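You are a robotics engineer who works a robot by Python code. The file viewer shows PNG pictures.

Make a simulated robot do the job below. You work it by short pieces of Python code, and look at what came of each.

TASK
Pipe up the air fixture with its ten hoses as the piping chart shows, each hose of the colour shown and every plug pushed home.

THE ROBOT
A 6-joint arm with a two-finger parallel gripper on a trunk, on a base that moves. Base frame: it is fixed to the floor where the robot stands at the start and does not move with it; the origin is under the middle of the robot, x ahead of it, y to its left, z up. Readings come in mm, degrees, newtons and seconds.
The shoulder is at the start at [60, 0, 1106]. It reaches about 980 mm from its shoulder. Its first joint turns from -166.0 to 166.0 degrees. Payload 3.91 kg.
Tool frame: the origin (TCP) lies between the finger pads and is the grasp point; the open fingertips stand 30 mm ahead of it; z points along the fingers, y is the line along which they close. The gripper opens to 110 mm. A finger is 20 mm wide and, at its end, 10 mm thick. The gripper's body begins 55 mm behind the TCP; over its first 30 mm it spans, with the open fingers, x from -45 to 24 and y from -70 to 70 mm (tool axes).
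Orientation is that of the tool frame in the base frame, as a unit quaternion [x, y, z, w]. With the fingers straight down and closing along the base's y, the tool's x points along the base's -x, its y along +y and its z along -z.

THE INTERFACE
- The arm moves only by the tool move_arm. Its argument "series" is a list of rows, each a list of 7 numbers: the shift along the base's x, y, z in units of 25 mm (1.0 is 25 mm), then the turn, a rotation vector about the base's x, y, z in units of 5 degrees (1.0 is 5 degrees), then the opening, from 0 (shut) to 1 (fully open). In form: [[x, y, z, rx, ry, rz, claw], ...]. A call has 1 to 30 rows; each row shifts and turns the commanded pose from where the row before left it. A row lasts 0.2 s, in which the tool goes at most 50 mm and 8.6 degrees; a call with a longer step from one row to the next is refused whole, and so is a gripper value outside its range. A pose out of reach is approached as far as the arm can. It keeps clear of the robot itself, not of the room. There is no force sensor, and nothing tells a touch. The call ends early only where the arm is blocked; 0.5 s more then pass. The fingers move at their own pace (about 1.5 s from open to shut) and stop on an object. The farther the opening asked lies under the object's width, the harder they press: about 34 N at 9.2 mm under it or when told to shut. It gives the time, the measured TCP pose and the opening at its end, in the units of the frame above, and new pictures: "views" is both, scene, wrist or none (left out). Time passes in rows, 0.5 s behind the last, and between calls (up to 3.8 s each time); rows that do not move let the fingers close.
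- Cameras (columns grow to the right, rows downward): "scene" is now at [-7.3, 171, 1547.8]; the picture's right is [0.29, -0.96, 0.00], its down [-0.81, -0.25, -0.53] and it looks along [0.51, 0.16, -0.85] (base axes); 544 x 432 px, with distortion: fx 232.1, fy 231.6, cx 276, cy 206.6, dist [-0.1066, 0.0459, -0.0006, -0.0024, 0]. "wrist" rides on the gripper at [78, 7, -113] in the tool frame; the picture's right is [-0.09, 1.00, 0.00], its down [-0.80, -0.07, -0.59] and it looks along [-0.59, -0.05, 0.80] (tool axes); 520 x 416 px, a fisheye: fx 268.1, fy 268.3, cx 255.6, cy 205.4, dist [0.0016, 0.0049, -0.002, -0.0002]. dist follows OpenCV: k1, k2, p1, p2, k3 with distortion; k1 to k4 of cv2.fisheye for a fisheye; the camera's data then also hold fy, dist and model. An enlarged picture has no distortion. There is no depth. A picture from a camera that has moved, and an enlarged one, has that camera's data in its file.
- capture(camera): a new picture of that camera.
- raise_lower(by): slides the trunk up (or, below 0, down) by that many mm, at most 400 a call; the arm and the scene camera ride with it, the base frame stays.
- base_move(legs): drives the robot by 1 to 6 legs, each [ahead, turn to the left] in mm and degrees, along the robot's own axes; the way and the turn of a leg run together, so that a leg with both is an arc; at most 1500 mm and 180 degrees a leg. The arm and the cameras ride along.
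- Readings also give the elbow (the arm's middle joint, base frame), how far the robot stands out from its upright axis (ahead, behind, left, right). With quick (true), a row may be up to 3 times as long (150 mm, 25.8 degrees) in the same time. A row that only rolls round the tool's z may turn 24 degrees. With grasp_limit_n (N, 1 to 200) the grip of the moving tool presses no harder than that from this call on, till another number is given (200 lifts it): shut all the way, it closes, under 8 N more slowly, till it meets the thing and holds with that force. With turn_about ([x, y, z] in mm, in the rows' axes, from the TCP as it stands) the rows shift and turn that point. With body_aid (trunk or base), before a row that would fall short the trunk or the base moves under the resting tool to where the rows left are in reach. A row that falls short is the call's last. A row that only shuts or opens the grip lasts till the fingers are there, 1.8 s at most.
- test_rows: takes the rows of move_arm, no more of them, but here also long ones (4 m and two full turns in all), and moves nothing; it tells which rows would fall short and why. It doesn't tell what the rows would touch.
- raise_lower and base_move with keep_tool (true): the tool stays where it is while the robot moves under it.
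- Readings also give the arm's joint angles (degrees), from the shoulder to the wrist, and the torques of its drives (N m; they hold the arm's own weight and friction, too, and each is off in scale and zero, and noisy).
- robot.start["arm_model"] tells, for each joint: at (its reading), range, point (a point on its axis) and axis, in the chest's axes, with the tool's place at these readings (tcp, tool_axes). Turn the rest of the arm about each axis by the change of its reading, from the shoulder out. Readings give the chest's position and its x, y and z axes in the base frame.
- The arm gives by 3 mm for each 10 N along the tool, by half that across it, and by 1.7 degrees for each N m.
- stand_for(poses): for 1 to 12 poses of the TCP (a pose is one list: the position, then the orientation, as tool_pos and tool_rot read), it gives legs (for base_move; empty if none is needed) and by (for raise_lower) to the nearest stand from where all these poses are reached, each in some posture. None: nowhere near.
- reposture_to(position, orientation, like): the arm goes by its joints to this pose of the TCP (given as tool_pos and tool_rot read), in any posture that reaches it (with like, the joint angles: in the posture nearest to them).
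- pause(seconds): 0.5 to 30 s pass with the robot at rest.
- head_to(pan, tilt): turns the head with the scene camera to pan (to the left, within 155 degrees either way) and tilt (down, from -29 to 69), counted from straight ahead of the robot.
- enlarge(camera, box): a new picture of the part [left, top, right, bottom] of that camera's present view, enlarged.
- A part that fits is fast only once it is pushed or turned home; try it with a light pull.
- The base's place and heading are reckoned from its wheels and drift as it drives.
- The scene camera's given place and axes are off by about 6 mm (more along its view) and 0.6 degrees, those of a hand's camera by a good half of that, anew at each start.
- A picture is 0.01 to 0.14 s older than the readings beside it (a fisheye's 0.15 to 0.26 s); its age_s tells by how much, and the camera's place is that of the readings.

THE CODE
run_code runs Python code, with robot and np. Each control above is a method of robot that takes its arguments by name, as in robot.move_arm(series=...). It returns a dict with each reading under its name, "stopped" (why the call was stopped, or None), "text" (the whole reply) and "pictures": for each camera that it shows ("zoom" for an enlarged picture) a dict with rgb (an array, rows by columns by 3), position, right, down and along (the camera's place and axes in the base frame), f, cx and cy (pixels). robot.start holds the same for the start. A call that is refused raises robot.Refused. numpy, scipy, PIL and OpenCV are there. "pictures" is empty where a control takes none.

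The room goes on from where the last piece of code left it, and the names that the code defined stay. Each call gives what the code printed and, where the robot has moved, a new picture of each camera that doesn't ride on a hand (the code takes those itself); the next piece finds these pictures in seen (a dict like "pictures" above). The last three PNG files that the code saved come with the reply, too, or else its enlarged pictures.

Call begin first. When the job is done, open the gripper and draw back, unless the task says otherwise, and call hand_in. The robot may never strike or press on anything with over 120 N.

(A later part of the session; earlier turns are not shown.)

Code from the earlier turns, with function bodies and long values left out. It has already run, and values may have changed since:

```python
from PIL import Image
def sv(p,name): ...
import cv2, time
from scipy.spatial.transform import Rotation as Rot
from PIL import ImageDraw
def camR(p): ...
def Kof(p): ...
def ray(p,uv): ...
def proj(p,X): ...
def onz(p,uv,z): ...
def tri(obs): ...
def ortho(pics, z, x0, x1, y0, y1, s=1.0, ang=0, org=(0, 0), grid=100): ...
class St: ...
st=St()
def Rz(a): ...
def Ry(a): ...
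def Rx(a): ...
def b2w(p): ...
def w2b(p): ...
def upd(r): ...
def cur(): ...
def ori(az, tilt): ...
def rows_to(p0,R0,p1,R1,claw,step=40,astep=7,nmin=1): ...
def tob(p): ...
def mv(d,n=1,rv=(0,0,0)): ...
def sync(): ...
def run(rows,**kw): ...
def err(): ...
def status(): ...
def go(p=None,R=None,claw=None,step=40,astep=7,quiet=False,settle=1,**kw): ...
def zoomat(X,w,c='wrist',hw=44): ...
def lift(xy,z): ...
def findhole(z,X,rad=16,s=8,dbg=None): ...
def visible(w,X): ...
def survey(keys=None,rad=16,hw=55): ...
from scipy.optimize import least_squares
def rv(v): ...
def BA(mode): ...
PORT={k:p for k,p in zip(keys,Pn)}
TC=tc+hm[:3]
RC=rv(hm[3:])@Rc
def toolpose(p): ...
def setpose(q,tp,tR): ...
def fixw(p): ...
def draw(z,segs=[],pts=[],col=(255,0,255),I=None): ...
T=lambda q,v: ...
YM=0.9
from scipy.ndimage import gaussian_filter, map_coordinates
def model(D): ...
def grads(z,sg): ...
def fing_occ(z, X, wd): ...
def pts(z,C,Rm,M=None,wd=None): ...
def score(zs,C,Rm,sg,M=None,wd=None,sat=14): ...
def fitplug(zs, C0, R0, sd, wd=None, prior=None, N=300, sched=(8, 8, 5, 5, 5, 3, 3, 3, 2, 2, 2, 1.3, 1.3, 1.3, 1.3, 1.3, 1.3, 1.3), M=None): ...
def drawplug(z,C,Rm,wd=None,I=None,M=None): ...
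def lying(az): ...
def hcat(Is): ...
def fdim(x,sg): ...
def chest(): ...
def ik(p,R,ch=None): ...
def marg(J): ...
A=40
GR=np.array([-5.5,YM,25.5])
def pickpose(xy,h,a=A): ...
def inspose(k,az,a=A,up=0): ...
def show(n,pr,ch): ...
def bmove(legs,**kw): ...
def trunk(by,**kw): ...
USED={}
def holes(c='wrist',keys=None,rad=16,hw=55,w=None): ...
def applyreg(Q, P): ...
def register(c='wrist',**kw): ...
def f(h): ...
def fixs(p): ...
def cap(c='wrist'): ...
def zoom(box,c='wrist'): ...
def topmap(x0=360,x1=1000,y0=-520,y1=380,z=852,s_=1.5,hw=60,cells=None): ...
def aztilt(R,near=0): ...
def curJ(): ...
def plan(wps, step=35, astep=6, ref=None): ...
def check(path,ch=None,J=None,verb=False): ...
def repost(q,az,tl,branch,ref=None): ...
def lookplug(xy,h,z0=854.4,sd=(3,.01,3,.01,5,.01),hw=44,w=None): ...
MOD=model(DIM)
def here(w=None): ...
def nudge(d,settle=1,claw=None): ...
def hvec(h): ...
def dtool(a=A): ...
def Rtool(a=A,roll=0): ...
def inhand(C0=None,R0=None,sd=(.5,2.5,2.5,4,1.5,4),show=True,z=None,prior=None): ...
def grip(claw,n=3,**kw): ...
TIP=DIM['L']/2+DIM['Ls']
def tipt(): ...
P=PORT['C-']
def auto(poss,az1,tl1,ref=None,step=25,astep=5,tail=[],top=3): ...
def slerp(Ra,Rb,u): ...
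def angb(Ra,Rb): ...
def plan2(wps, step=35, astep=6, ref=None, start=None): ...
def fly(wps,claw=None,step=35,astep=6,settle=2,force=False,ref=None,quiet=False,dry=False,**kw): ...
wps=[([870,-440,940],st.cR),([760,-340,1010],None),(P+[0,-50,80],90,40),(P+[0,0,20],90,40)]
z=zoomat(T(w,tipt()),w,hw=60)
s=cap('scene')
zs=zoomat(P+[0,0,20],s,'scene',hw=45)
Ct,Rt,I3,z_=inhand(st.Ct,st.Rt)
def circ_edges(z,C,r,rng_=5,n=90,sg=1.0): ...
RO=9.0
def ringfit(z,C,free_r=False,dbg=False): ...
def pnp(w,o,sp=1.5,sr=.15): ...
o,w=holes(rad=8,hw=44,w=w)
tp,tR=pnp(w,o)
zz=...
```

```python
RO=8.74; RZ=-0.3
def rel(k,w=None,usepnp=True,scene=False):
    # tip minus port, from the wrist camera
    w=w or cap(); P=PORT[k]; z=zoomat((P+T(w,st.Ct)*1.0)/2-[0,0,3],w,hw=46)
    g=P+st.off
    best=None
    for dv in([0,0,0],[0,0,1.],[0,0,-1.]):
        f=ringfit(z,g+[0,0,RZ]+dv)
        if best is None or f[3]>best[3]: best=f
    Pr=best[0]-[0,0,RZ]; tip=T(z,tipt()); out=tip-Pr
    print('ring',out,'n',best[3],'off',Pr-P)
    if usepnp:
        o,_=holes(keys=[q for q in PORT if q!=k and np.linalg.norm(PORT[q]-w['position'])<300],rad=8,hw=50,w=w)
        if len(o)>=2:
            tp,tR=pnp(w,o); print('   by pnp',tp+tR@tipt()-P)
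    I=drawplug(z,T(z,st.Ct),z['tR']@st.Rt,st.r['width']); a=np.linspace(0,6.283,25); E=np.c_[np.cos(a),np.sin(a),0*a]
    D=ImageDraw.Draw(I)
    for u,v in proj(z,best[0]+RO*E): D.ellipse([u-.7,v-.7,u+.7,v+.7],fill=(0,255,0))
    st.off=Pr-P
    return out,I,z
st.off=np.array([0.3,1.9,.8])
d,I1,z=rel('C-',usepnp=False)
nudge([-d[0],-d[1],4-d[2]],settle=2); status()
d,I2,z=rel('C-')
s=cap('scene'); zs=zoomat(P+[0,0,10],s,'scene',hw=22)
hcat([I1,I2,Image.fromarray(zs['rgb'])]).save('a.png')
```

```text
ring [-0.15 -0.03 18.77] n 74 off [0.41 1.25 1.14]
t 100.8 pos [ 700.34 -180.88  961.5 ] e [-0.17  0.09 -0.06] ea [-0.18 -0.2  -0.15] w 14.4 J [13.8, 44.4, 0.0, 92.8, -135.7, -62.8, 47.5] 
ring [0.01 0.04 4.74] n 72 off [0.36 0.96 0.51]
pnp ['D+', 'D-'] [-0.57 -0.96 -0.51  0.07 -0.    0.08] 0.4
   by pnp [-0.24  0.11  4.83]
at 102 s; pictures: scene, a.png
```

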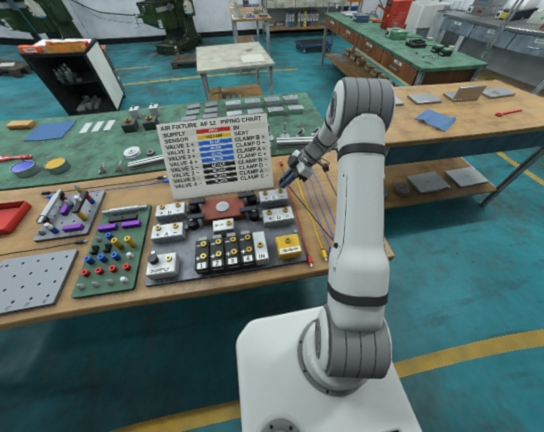

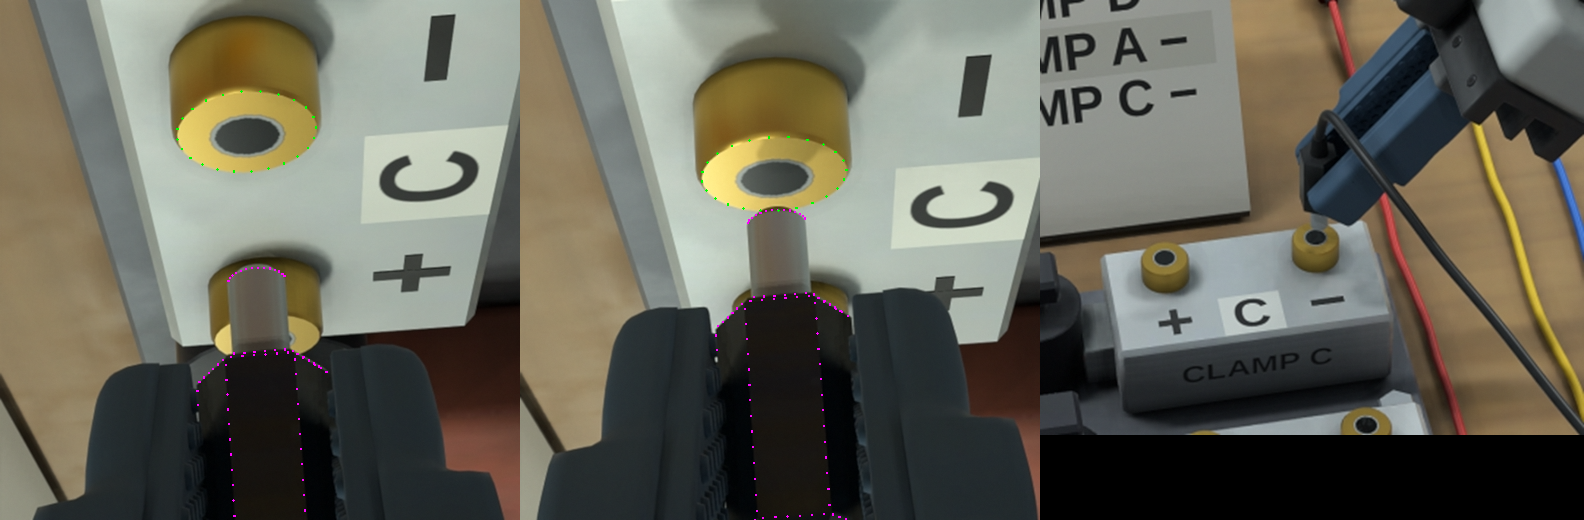

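```python
def jac():
    J=curJ(); ch=chest(); R=Rz(ch[3]); o=ch[:3]+R@[60,0,0]
    R1=R@Rz(-J[0]); R2=R1@Ry(J[1]); e=o+R2@[38,0,400]; R3=R2@Ry(J[2]); wc=e+R3@[-38,0,370]; R5=R3@Rz(J[3]); R6=R5@Ry(J[4])
    tip=wc+R6[:,2]*230
    ax=[(-R[:,2],o),(R1[:,1],o),(R1[:,1],e),(R3[:,2],wc),(R5[:,1],wc)]
    return np.array([np.cross(a,tip-p)/1000 for a,p in ax])
def tq(): return np.array(st.r['joint torques'])[[0,1,3,4,5]]
def force(t0):
    # outside force on the tool, from the change of the torques
    return -np.linalg.lstsq(jac(),tq()-t0,rcond=None)[0]
nudge([0,.5,-2],settle=1); t0=tq(); Is=[]
for i in range(6):
    nudge([0,0,-3],settle=1); w=cap(); z=zoomat(T(w,st.Ct)-[0,0,12],w,hw=46)
    print(i,'cmd',st.cp+st.cR@tipt()-P-st.off,'meas',T(w,tipt())-P-st.off,'F',force(t0),st.r['width']); Is.append(Image.fromarray(z['rgb']).crop((130,40,390,480)))
    if np.linalg.norm(force(t0))>14: break
hcat(Is).save('a.png')
```

```text
0 cmd [-0.21 -0.43 -0.28] meas [0.73 1.75 0.88] F [ 1.67  0.17 -1.89] 14.4
1 cmd [-0.21 -0.43 -3.28] meas [ 0.29  0.44 -2.07] F [-0.49  0.49  1.02] 14.4
2 cmd [-0.21 -0.43 -6.28] meas [-0.91  1.57 -4.43] F [0.62 2.6  3.74] 14.4
3 cmd [-0.21 -0.43 -9.28] meas [ 0.11  1.72 -7.17] F [0.85 3.31 3.36] 14.4
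4 cmd [ -0.21  -0.43 -12.28] meas [-0.6   1.63 -8.13] F [-0.32  3.78  7.76] 14.4
5 cmd [ -0.21  -0.43 -15.28] meas [-0.25  1.32 -9.37] F [ 0.68  4.18 10.46] 14.4
at 107 s; pictures: scene, a.png
```

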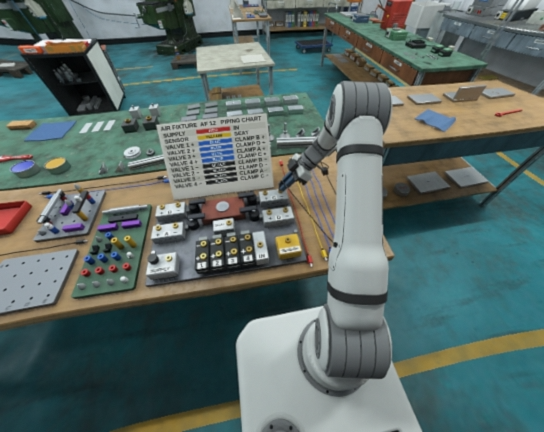

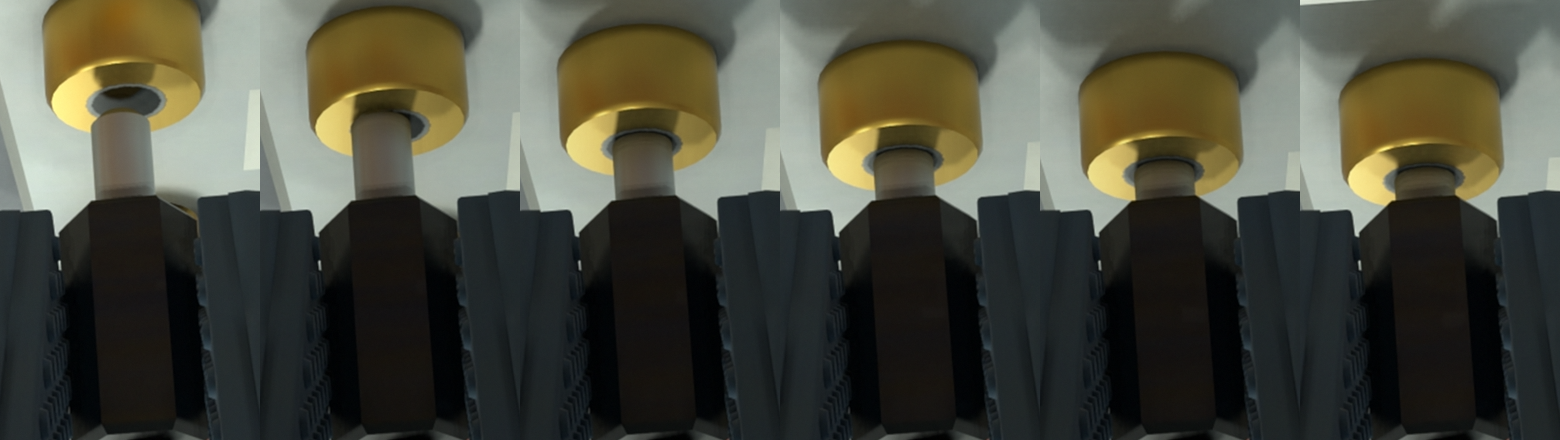

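```python
Is=[]
for i in range(6):
    nudge([0,.7 if i<2 else 0,-2.5],settle=1); w=cap(); z=zoomat(T(w,st.Ct)-[0,0,12],w,hw=46)
    F=force(t0); print(i,'cmd',st.cp+st.cR@tipt()-P-st.off,'meas',T(w,tipt())-P-st.off,'F',F,st.r['width']); Is.append(Image.fromarray(z['rgb']).crop((130,40,390,480)))
    if np.linalg.norm(F)>22: break
Ct,Rt,I3,z_=inhand(st.Ct,st.Rt)
hcat(Is).save('a.png'); I3.save('b.png')
```

```text
0 cmd [ -0.21   0.27 -17.78] meas [ -1.28   1.16 -12.38] F [0.71 0.85 9.13] 14.4
1 cmd [ -0.21   0.97 -20.28] meas [  0.16   1.58 -13.71] F [ 0.92 -0.41 10.78] 14.4
2 cmd [ -0.21   0.97 -22.78] meas [ -0.15   1.72 -13.28] F [-0.61  0.35 19.83] 14.4
3 cmd [ -0.21   0.97 -25.28] meas [  0.65   1.54 -13.69] F [-1.21  0.39 23.49] 14.4
in hand [-4.36  0.31 30.99] along/below 4.9 2.7 a 51.7 side 0.2 roll -3.2 s 0.41 w 14.4
at 109 s; pictures: scene, a.png, b.png
```

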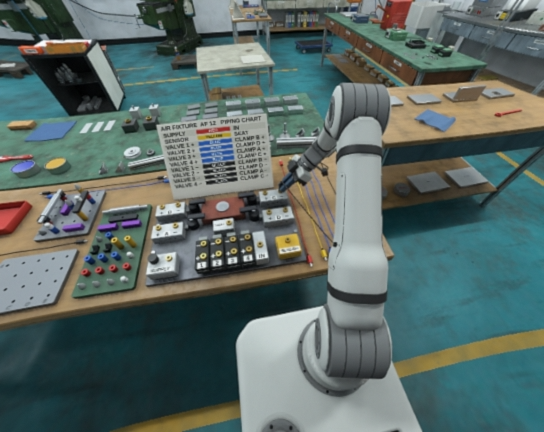

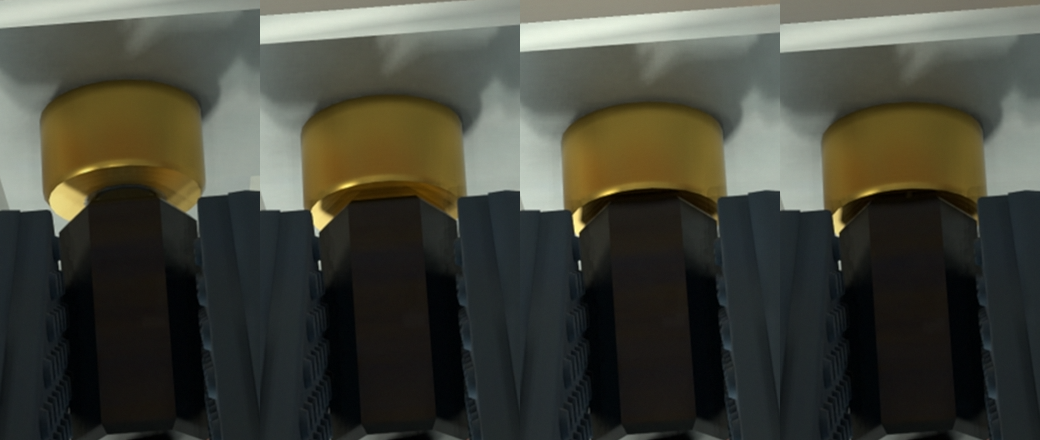

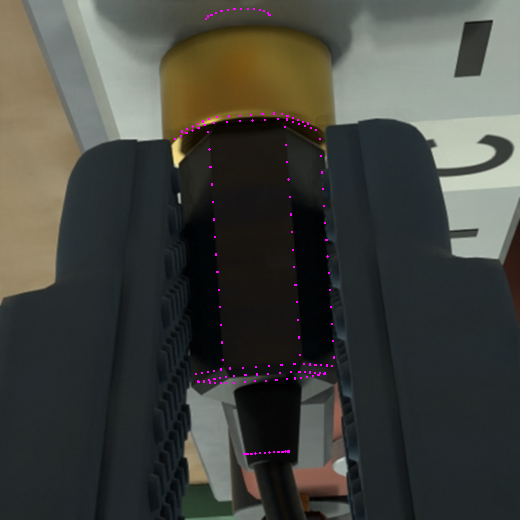

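```python
Is=[]
for dz in(10,2.5,2):
    nudge([0,0,dz],settle=1); w=cap(); z=zoomat(T(w,st.Ct)-[0,0,12],w,hw=46)
    F=force(t0); print('cmd',st.cp+st.cR@tipt()-P-st.off,'meas',T(w,tipt())-P-st.off,'F',F); Is.append(Image.fromarray(z['rgb']).crop((130,40,390,480)))
nudge([0,0,-5],settle=1)
grip(.26); 
go(st.cp-st.cR[:,2]*30,settle=2); w=cap(); z=zoomat(P+[0,0,14],w,hw=46); Is.append(Image.fromarray(z['rgb']))
hcat(Is).save('a.png'); USED['C-']='black'
```

```text
cmd [ -0.21   0.97 -15.28] meas [  0.16   1.18 -13.92] F [ 1.4   0.66 -0.58]
cmd [ -0.21   0.97 -12.78] meas [  0.17   0.79 -13.65] F [ 0.79 -0.79 -6.87]
cmd [ -0.21   0.97 -10.78] meas [  0.25   1.66 -13.02] F [ -0.34  -3.89 -12.13]
t 113.7 pos [ 701.93 -195.77  963.5 ] e [ 1.42  2.59 -0.54] ea [ 0.19 -0.15  0.06] w 28.4 J [15.4, 44.8, 0.0, 91.7, -136.5, -64.2, 47.0]
at 114 s; pictures: scene, a.png
```

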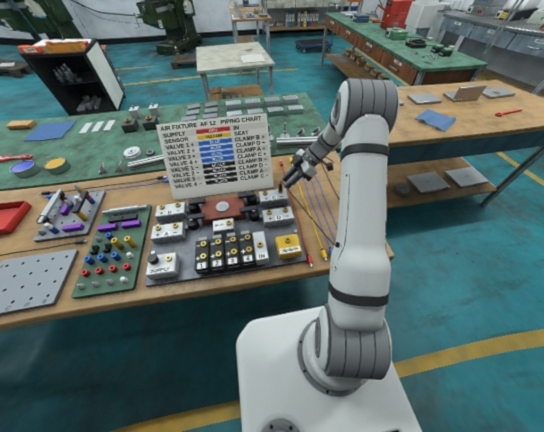

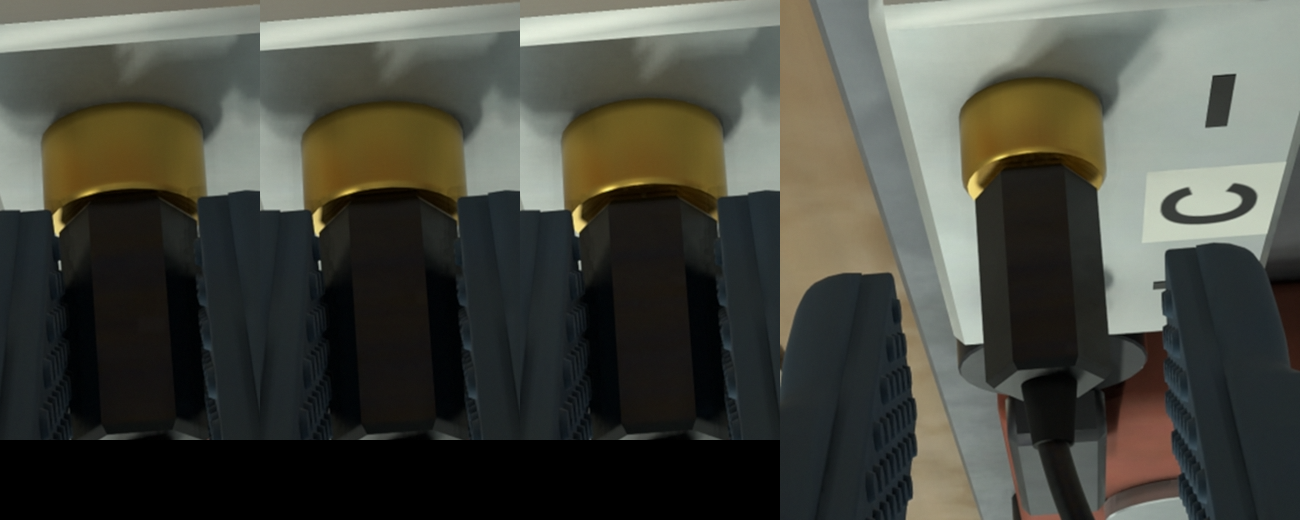

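```python
MODB=[x[np.abs(MOD[0][:,2])<14] for x in MOD]   # body only
MODR=[x[MOD[0][:,2]<11] for x in MOD]   # without the front end
def seat(k,z,roll_az,verb=True):
    # height of a standing plug's lower face above the port top, from the ring's base/side and the plug's upper end
    P=PORT[k]+st.off; R0=ori(roll_az,A)@Rtool()
    C,Rm,s,mu=fitplug([z],P+[0,0,13.5],R0,[1,1,1.5,.5,.5,4],wd=st.r['width'],M=MODR,prior=[9,9,9,.7,.7,30])
    return C,Rm,s
z_before=z; pw=st.cp.copy()
go(st.cp+st.cR[:,2]*30+[0,0,1],settle=2); w=cap(); print(T(w,tipt())-P-st.off)
grip(0); t0=tq(); Is=[]
for dz in(0,-4,-4,-3,10):
    nudge([0,0,dz],settle=1); w=cap(); z=zoomat(T(w,st.Ct)-[0,0,12],w,hw=46)
    F=force(t0); print('cmd',st.cp+st.cR@tipt()-P-st.off,'meas',T(w,tipt())-P-st.off,'F',F); Is.append(Image.fromarray(z['rgb']).crop((130,40,390,480)))
grip(.26); go(pw,settle=2); w=cap(); z=zoomat(P+[0,0,14],w,hw=46)
hcat(Is).save('a.png')
hcat([Image.fromarray(q['rgb']).crop((150,50,370,270)).resize((770,770),Image.BICUBIC) for q in(z_before,z)]).save('b.png')
```

```text
t 114.5 pos [ 700.14 -176.65  941.8 ] e [-0.37  2.42 -0.26] ea [ 0.19 -0.15  0.06] w 28.4 J [13.6, 46.4, 0.0, 92.9, -134.6, -61.5, 45.8] 
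[ -0.45   3.78 -13.53]
cmd [ -0.21   0.97 -14.78] meas [ -0.38   3.82 -13.83] F [-0.98 -0.07 -0.95]
cmd [ -0.21   0.97 -18.78] meas [ -0.32   4.4  -15.22] F [0.58 3.42 9.78]
cmd [ -0.21   0.97 -22.78] meas [  0.12   3.6  -15.1 ] F [-2.37  2.14 17.92]
cmd [ -0.21   0.97 -25.78] meas [  0.13   4.16 -14.85] F [-2.17  5.81 25.21]
cmd [ -0.21   0.97 -15.78] meas [ -0.54   3.74 -15.09] F [-0.79  4.79  1.8 ]
t 120.4 pos [ 700.44 -199.7   963.9 ] e [-0.07 -1.35 -0.14] ea [-0.11  0.07  0.05] w 28.6 J [15.6, 44.9, 0.0, 91.4, -137.1, -64.7, 47.4]
at 120 s; pictures: scene, a.png, b.png
```

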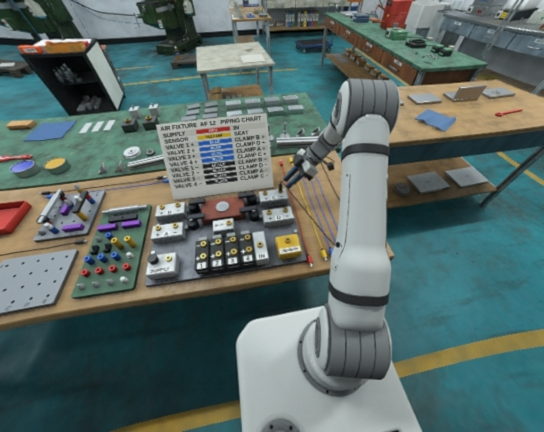

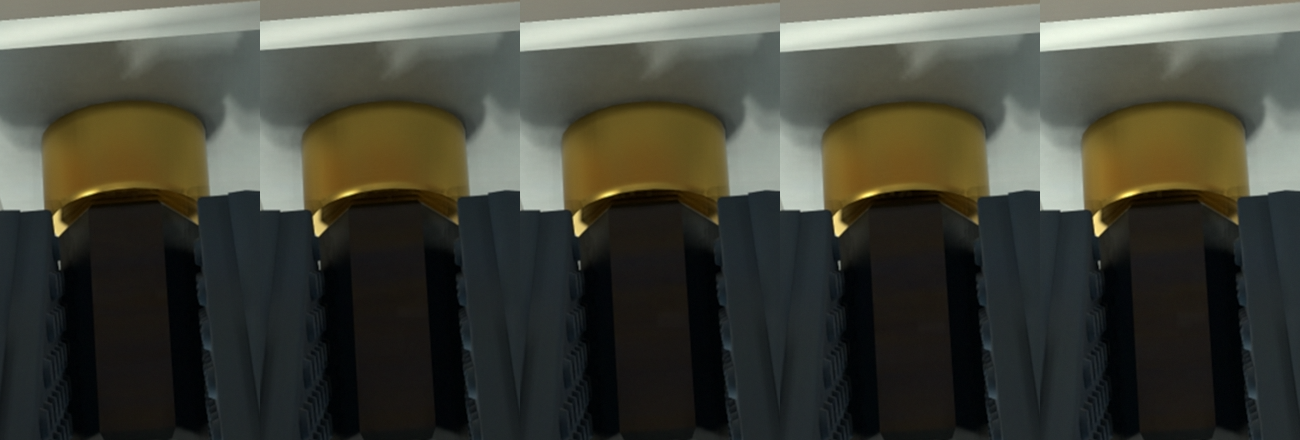

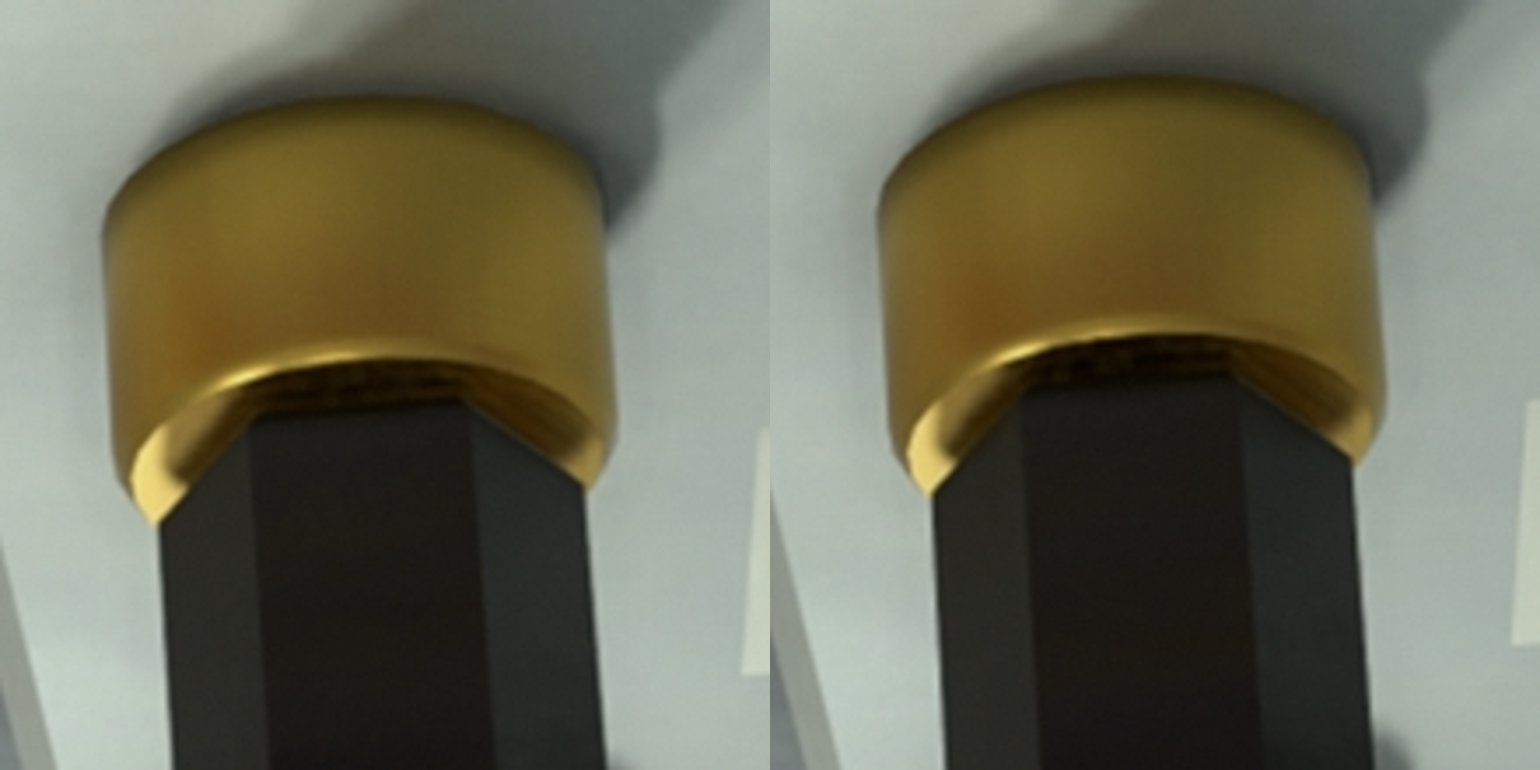

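```python
go(st.cp-st.cR[:,2]*60+[0,0,10],settle=1)
fly([([720,-330,1100],90,30)])
s=cap('scene'); z=zoomat([560,-250,880],s,'scene',hw=75); sv(z,'a.png')
for az in(0,-20,-40): show('4- %d'%az,inspose('4-',az),None)
show('near',pickpose((432,-434),180),None)
```

```text
t 121.4 pos [ 699.1  -236.57 1020.2 ] e [-1.41  0.35  0.2 ] ea [-0.03  0.14  0.07] w 28.6 J [19.1, 41.2, 0.0, 88.0, -140.5, -71.7, 50.4] 
t 122.9 pos [ 721.76 -347.02 1119.4 ] e [0.86 0.49 0.07] ea [ 0.07 -0.04  0.07] w 28.6 J [25.2, 41.4, 0.0, 67.4, -153.1, -86.0, 58.7] 
   4- 0 [([-35.0, 23.0, 150.0, -140.0, 34.0, 173.0], -3), ([-35.0, 23.0, 150.0, 40.0, -34.0, -7.0], -3)]
   4- -20 [([-42.0, 25.0, 144.0, -105.0, 36.0, 163.0], 3), ([-42.0, 25.0, 144.0, 75.0, -36.0, -17.0], 3)]
   4- -40 [([-45.0, 28.0, 135.0, -76.0, 41.0, 155.0], 12), ([-45.0, 28.0, 135.0, 104.0, -41.0, -25.0], 12)]
   near [([29.0, 53.0, 100.0, -23.0, 74.0, -14.0], 41), ([29.0, 53.0, 100.0, 157.0, -74.0, 166.0], 6)]
at 123 s; pictures: scene, a.png
```

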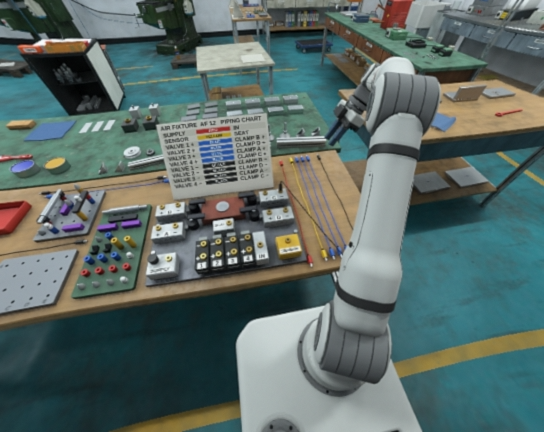

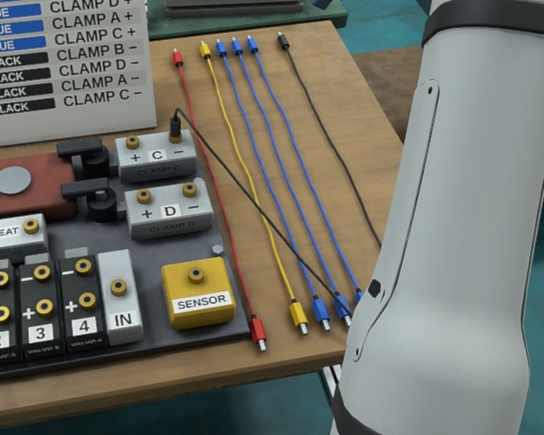

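```python
repost([520,-400,1130],0,-20,0)
fly([([440,-370,1010],0,-45)])
w=cap(); sv(w,'a.png')
def wmap(c,half=110,z0=854.4,s_=3,hw=100,grid=20):
    w=cap(); z=zoomat(np.r_[c[:2],z0],w,hw=hw); return ortho([w,z],z0,c[0]-half,c[0]+half,c[1]-half*1.4,c[1]+half*1.4,s_,grid=grid)
wmap([460,-350]).save('b.png')
```

```text
want [ 26.  19.  96.  -9.  83. -25.]
t 127.8 pos [ 522.96 -400.1  1156.2 ] e [-0.59  0.8   0.36] ea [0.05 0.02 0.13] w 28.6 J [26.3, 19.2, 0.0, 95.9, -9.1, 83.1, -24.5] 
t 129.2 pos [ 452.07 -370.51 1033.5 ] e [-2.07  0.39  1.58] ea [-0.13  0.21  0.08] w 28.6 J [23.1, 30.5, 0.0, 108.2, -16.8, 84.2, -15.5]
at 129 s; pictures: scene, a.png, b.png
```

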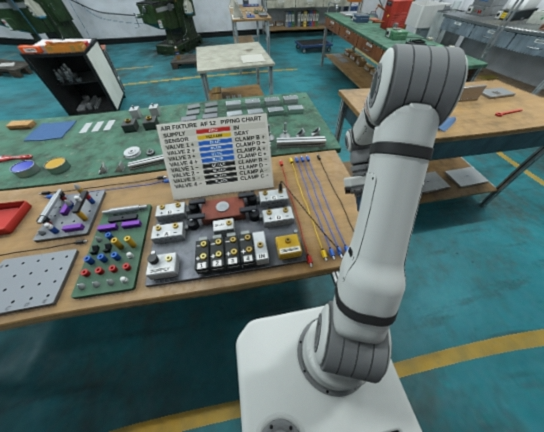

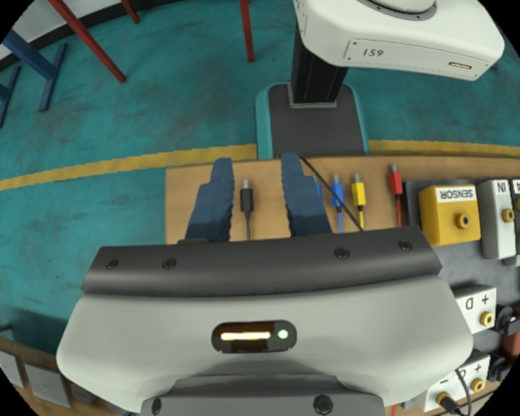

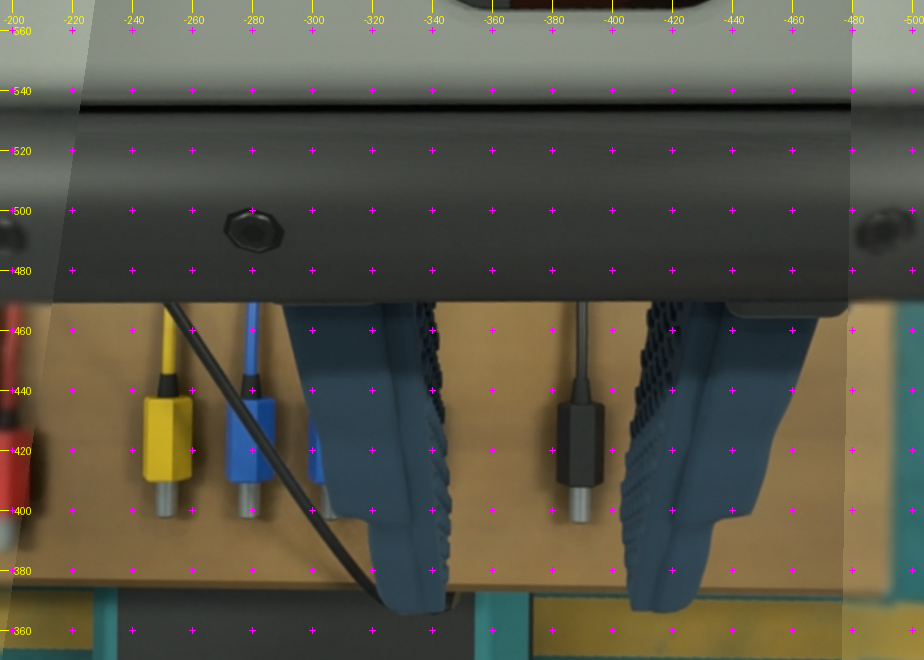

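```python
fly([([380,-345,990],0,-15)],claw=1,settle=6)
w=cap(); sv(w,'a.png'); z=zoomat([375,-340,845],w,hw=60); sv(z,'b.png')
```

```text
t 131.7 pos [ 380.2  -343.86 1016.4 ] e [-1.09  2.04  0.35] ea [ 0.12 -0.03  0.12] w 110.2 J [30.3, 9.7, 0.0, 135.0, -10.1, 48.6, -23.5]
at 132 s; pictures: scene, a.png, b.png
```

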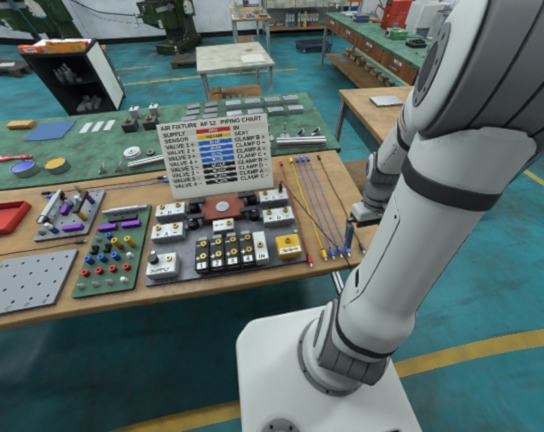

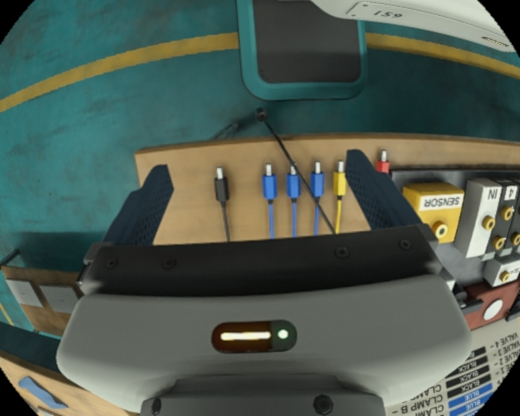

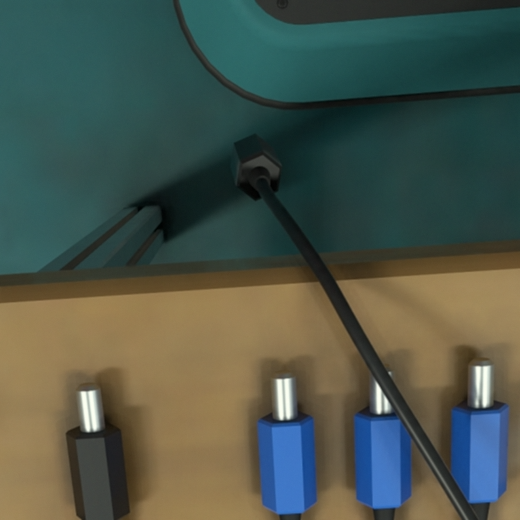

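```python
za=z
upd(robot.pause(seconds=1.3)); w=cap(); zb=zoomat([375,-340,845],w,hw=60)
fly([([365,-400,930],30,15)],settle=6)
w=cap(); sv(w,'a.png'); zc=zoomat([355,-345,820],w,hw=60); hcat([Image.fromarray(zb['rgb']),Image.fromarray(zc['rgb'])]).save('b.png')
```

```text
t 135.9 pos [ 355.46 -407.96  952.3 ] e [ 0.33 -1.22 -0.91] ea [-0.22  0.18  0.03] w 110.2 J [55.7, 16.2, 0.0, 141.8, 36.3, 25.3, -119.8]
at 136 s; pictures: scene, a.png, b.png
```

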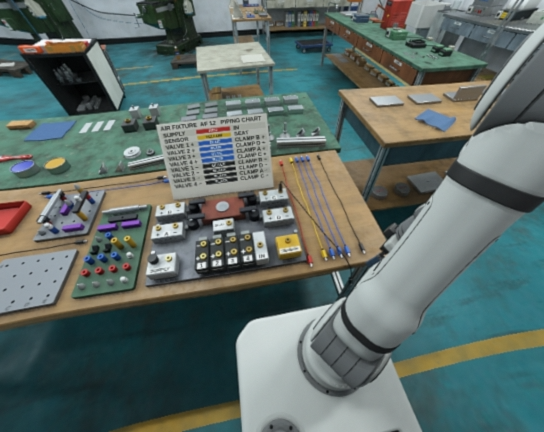

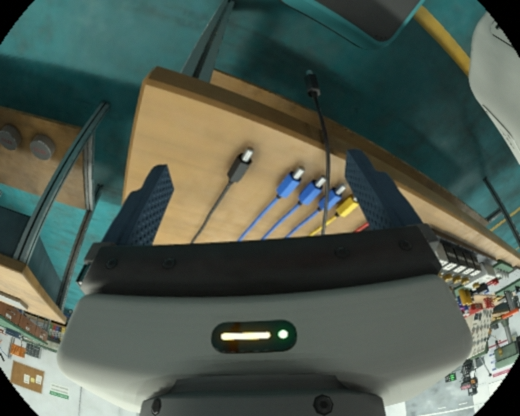

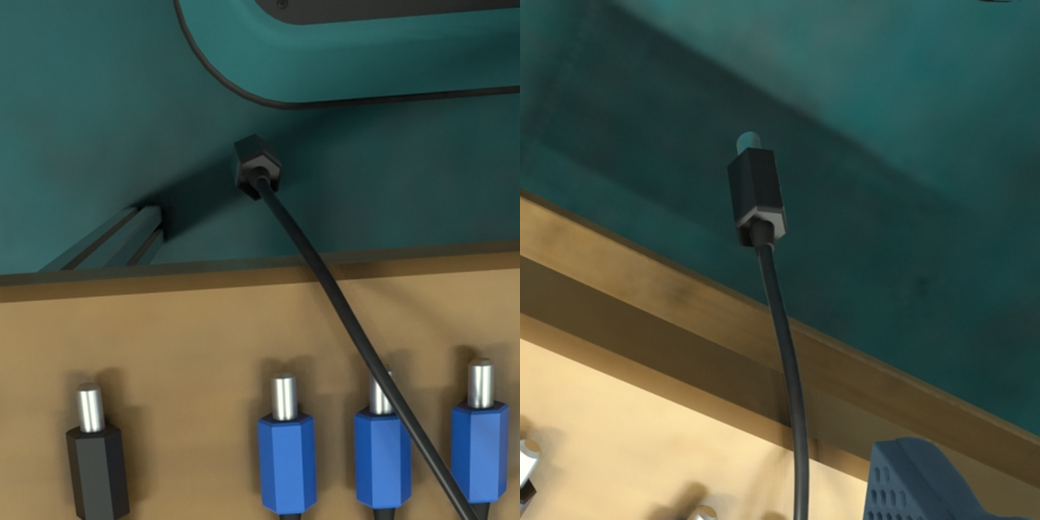

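```python
def Rfromd(d,roll=0):
    d=np.array(d,float);d/=np.linalg.norm(d); x=np.cross([0,0,1.],d) if abs(d[2])<.99 else np.cross([1.,0,0],d); x/=np.linalg.norm(x); return np.array([x,np.cross(d,x),d]).T@Rz(roll)
def fitfree(zs,rear,front,sd=1.5):
    d=front-rear; d/=np.linalg.norm(d); best=None
    for roll in(0,20,40):
        f=fitplug(zs,(rear+front)/2,Rfromd(d,roll),[sd,sd,sd,5,5,8])
        if best is None or f[2]>best[2]: best=f
    print('plug',best[0],'d',best[1][:,2],'x',best[1][:,0],'s',round(best[2],2)); return best[0],best[1]
a=tri([(zb,(259,174)),(zc,(242,228))]); b=tri([(zb,(251,155)),(zc,(231,165))]); print(a,b,np.linalg.norm(a[0]-b[0]))
C,Rm=fitfree([zb,zc],a[0],b[0])
hcat([drawplug(q,C,Rm).crop((150,90,350,290)).resize((600,600)) for q in(zb,zc)]).save('a.png')
```

```text
(array([ 349.98, -336.78,  785.37]), [np.float64(0.3), np.float64(0.3)]) (array([ 344.84, -338.9 ,  757.95]), [np.float64(0.2), np.float64(0.2)]) 27.97710367346934
plug [ 348.14 -337.66  771.87] d [-0.22 -0.08 -0.97] x [-0.65 -0.73  0.2 ] s 0.48
at 136 s; pictures: a.png
```

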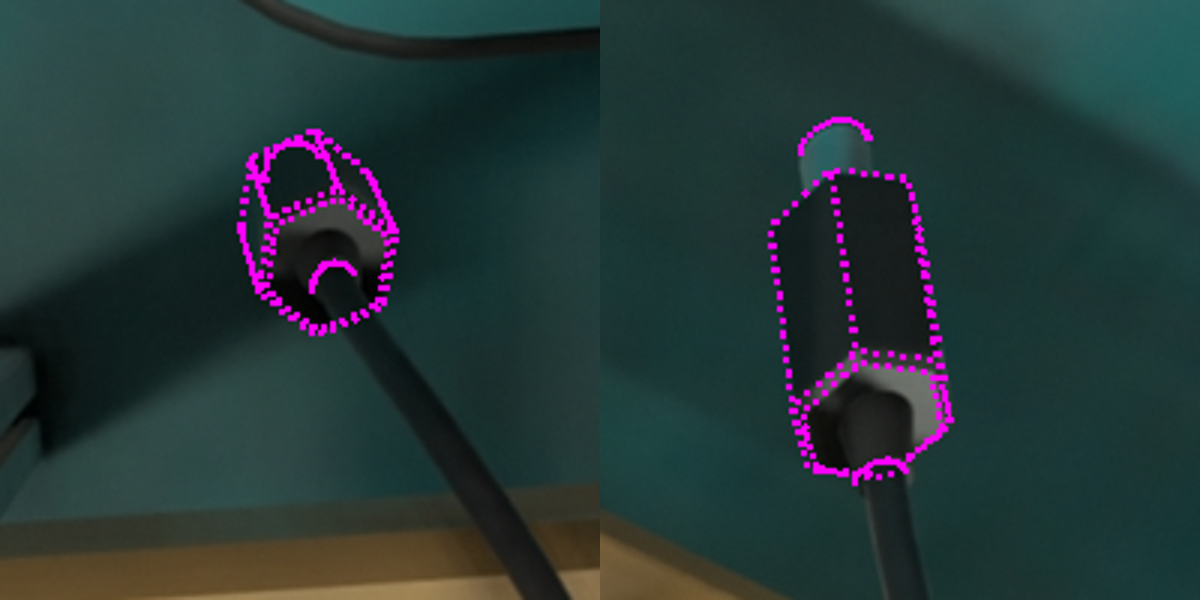

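```python
def toolfor(Rm,az,a=A):
    # tool orientation that holds a plug with axis Rm[:,2], closing direction nearest to heading az+90
    d=Rm[:,2]; y=hvec(az+90); y=y-d*(y@d); y/=np.linalg.norm(y)
    return np.array([y,np.cross(d,y),d]).T@Rtool(a).T
Rg=toolfor(Rm,18,42); CG=np.array([-1.5,YM,26.5]); print(aztilt(Rg),Rg.T@Rm)
for ch in([-140,-164,1105,-1],[-140,-164,950,-1],[-140,-164,800,-1],[-80,-164,800,-1]):
    ch=np.array(ch,float); print(ch); show('hang',(C-Rg@CG,Rg),ch)
    for az in(0,-25): show('4- %d'%az,inspose('4-',az),ch)
```

```text
(np.float64(18.06459145927182), np.float64(28.557157950342898)) [[ 0.65  0.37  0.67]
 [-0.5   0.87 -0.  ]
 [-0.58 -0.33  0.74]]
[-140. -164. 1105.   -1.]
   hang [([32.0, 48.0, 128.0, 125.0, 27.0, -175.0], -3), ([32.0, 48.0, 128.0, -55.0, -27.0, 5.0], 19)]
   4- 0 [([-21.0, 35.0, 118.0, -132.0, 17.0, 148.0], 24), ([-21.0, 35.0, 118.0, 48.0, -17.0, -32.0], 29)]
   4- -25 [([-27.0, 38.0, 111.0, -85.0, 30.0, 127.0], 36), ([-27.0, 38.0, 111.0, 95.0, -30.0, -53.0], 36)]
[-140. -164.  950.   -1.]
   hang [([32.0, 24.0, 132.0, 79.0, 22.0, -125.0], 15), ([32.0, 24.0, 132.0, -101.0, -22.0, 55.0], 15)]
   4- 0 [([-21.0, 19.0, 113.0, -53.0, 16.0, 67.0], 34), ([-21.0, 19.0, 113.0, 127.0, -16.0, -113.0], 34)]
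   4- -25 [([-27.0, 23.0, 106.0, -56.0, 37.0, 94.0], 41), ([-27.0, 23.0, 106.0, 124.0, -37.0, -86.0], 40)]
[-140. -164.  800.   -1.]
   hang [([32.0, 6.0, 126.0, 39.0, 36.0, -81.0], 21), ([32.0, 6.0, 126.0, -141.0, -36.0, 99.0], 21)]
   4- 0 [([-21.0, 9.0, 101.0, -23.0, 34.0, 35.0], 46), ([-21.0, 9.0, 101.0, 157.0, -34.0, -145.0], 7)]
   4- -25 [([-27.0, 15.0, 94.0, -40.0, 51.0, 71.0], 53), ([-27.0, 15.0, 94.0, 140.0, -51.0, -109.0], 24)]
[ -80. -164.  800.   -1.]
   hang [([37.0, 0.0, 133.0, 41.0, 37.0, -88.0], 14), ([37.0, 0.0, 133.0, -139.0, -37.0, 92.0], 14)]
   4- 0 [([-23.0, 2.0, 110.0, -26.0, 33.0, 40.0], 37), ([-23.0, 2.0, 110.0, 154.0, -33.0, -140.0], 10)]
   4- -25 [([-30.0, 7.0, 103.0, -42.0, 52.0, 76.0], 44), ([-30.0, 7.0, 103.0, 138.0, -52.0, -104.0], 26)]
at 136 s; pictures: none, as the robot has not moved
```

```python
fly([([480,-330,1200],10,5)])
r=upd(robot.head_to(pan=150,tilt=55)); sv(r['pictures']['scene'],'a.png')
r=upd(robot.head_to(pan=-10,tilt=40))
```

```text
t 138.4 pos [ 471.55 -334.07 1226.9 ] e [-1.02 -1.84  1.98] ea [-0.13 -0.17  0.05] w 110.2 J [27.4, -5.5, 0.0, 113.0, 3.2, 68.4, -39.2]
at 144 s; pictures: scene, a.png
```

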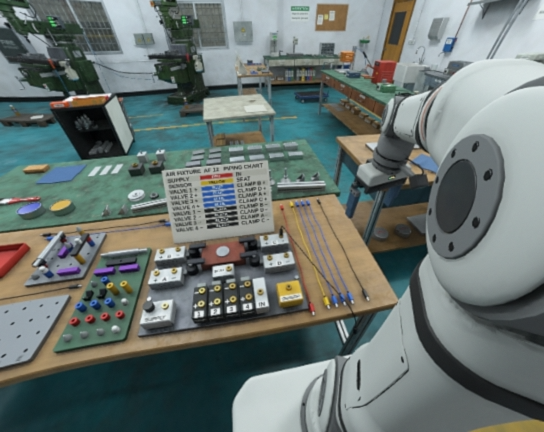

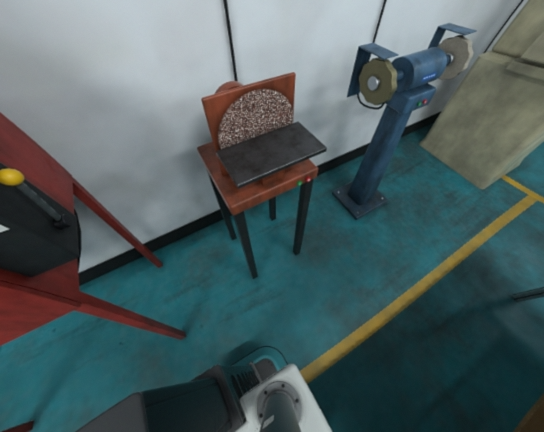

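```python
upd(robot.head_to(pan=155,tilt=55)); s1=cap('scene')
upd(robot.head_to(pan=-155,tilt=55)); s2=cap('scene')
upd(robot.head_to(pan=-10,tilt=40))
hcat([Image.fromarray(s1['rgb']),Image.fromarray(s2['rgb'])]).save('a.png')
hcat([ortho([s1,s2],0,-1400,400,-1000,1000,.35,grid=200),ortho([s1,s2],900,-1400,400,-1000,1000,.35,grid=200)]).save('b.png')
```

```text
at 154 s; pictures: scene, a.png, b.png
```

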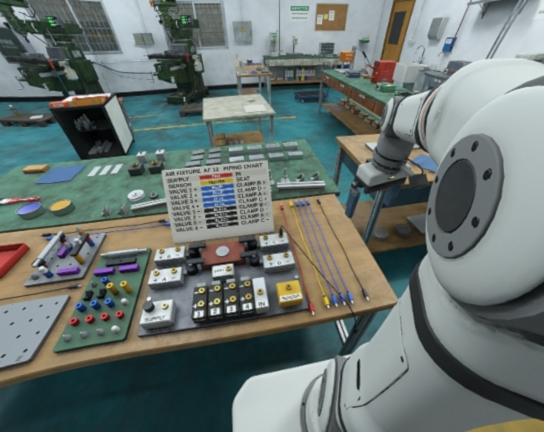

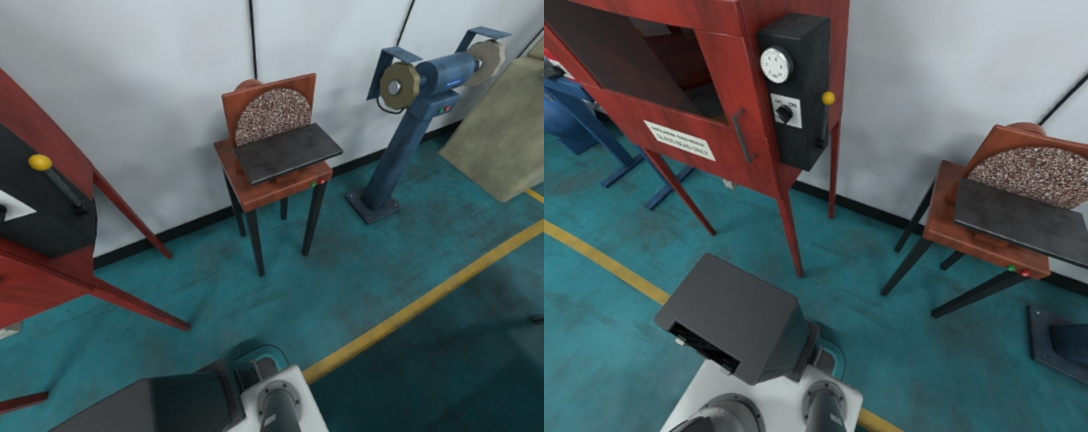

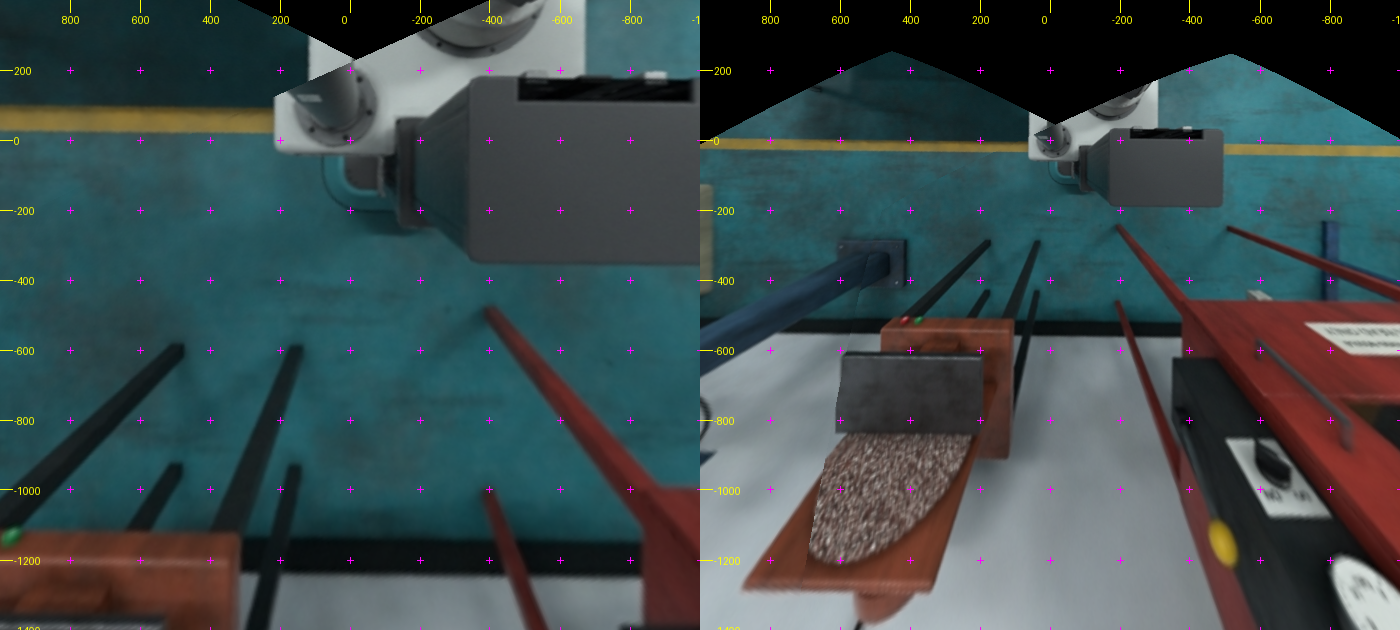

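```python
bmove([[-165,0]])
trunk(-290)
upd(robot.head_to(pan=-10,tilt=35))
register('scene',rad=14,hw=45)
topmap(x0=300,z=880).save('a.png')
```

```text
chest [ -93.57 -163.51 1104.4    -0.66]
t 156.9 pos [ 305.63 -331.44 1228.2 ] e [0. 0. 0.] ea [0. 0. 0.] w 110.2 J [27.4, -5.5, 0.0, 113.0, 3.2, 68.3, -39.3] 
chest [ -92.88 -163.3   816.     -0.66]
t 161.5 pos [ 305.81 -331.18  936.7 ] e [0. 0. 0.] ea [0. 0. 0.] w 110.2 J [27.4, -5.5, 0.0, 113.1, 3.2, 68.3, -39.3] 
reg n 14 shift [ 2.82 -0.66] ang 0.02 res 0.24
at 163 s; pictures: scene, a.png
```

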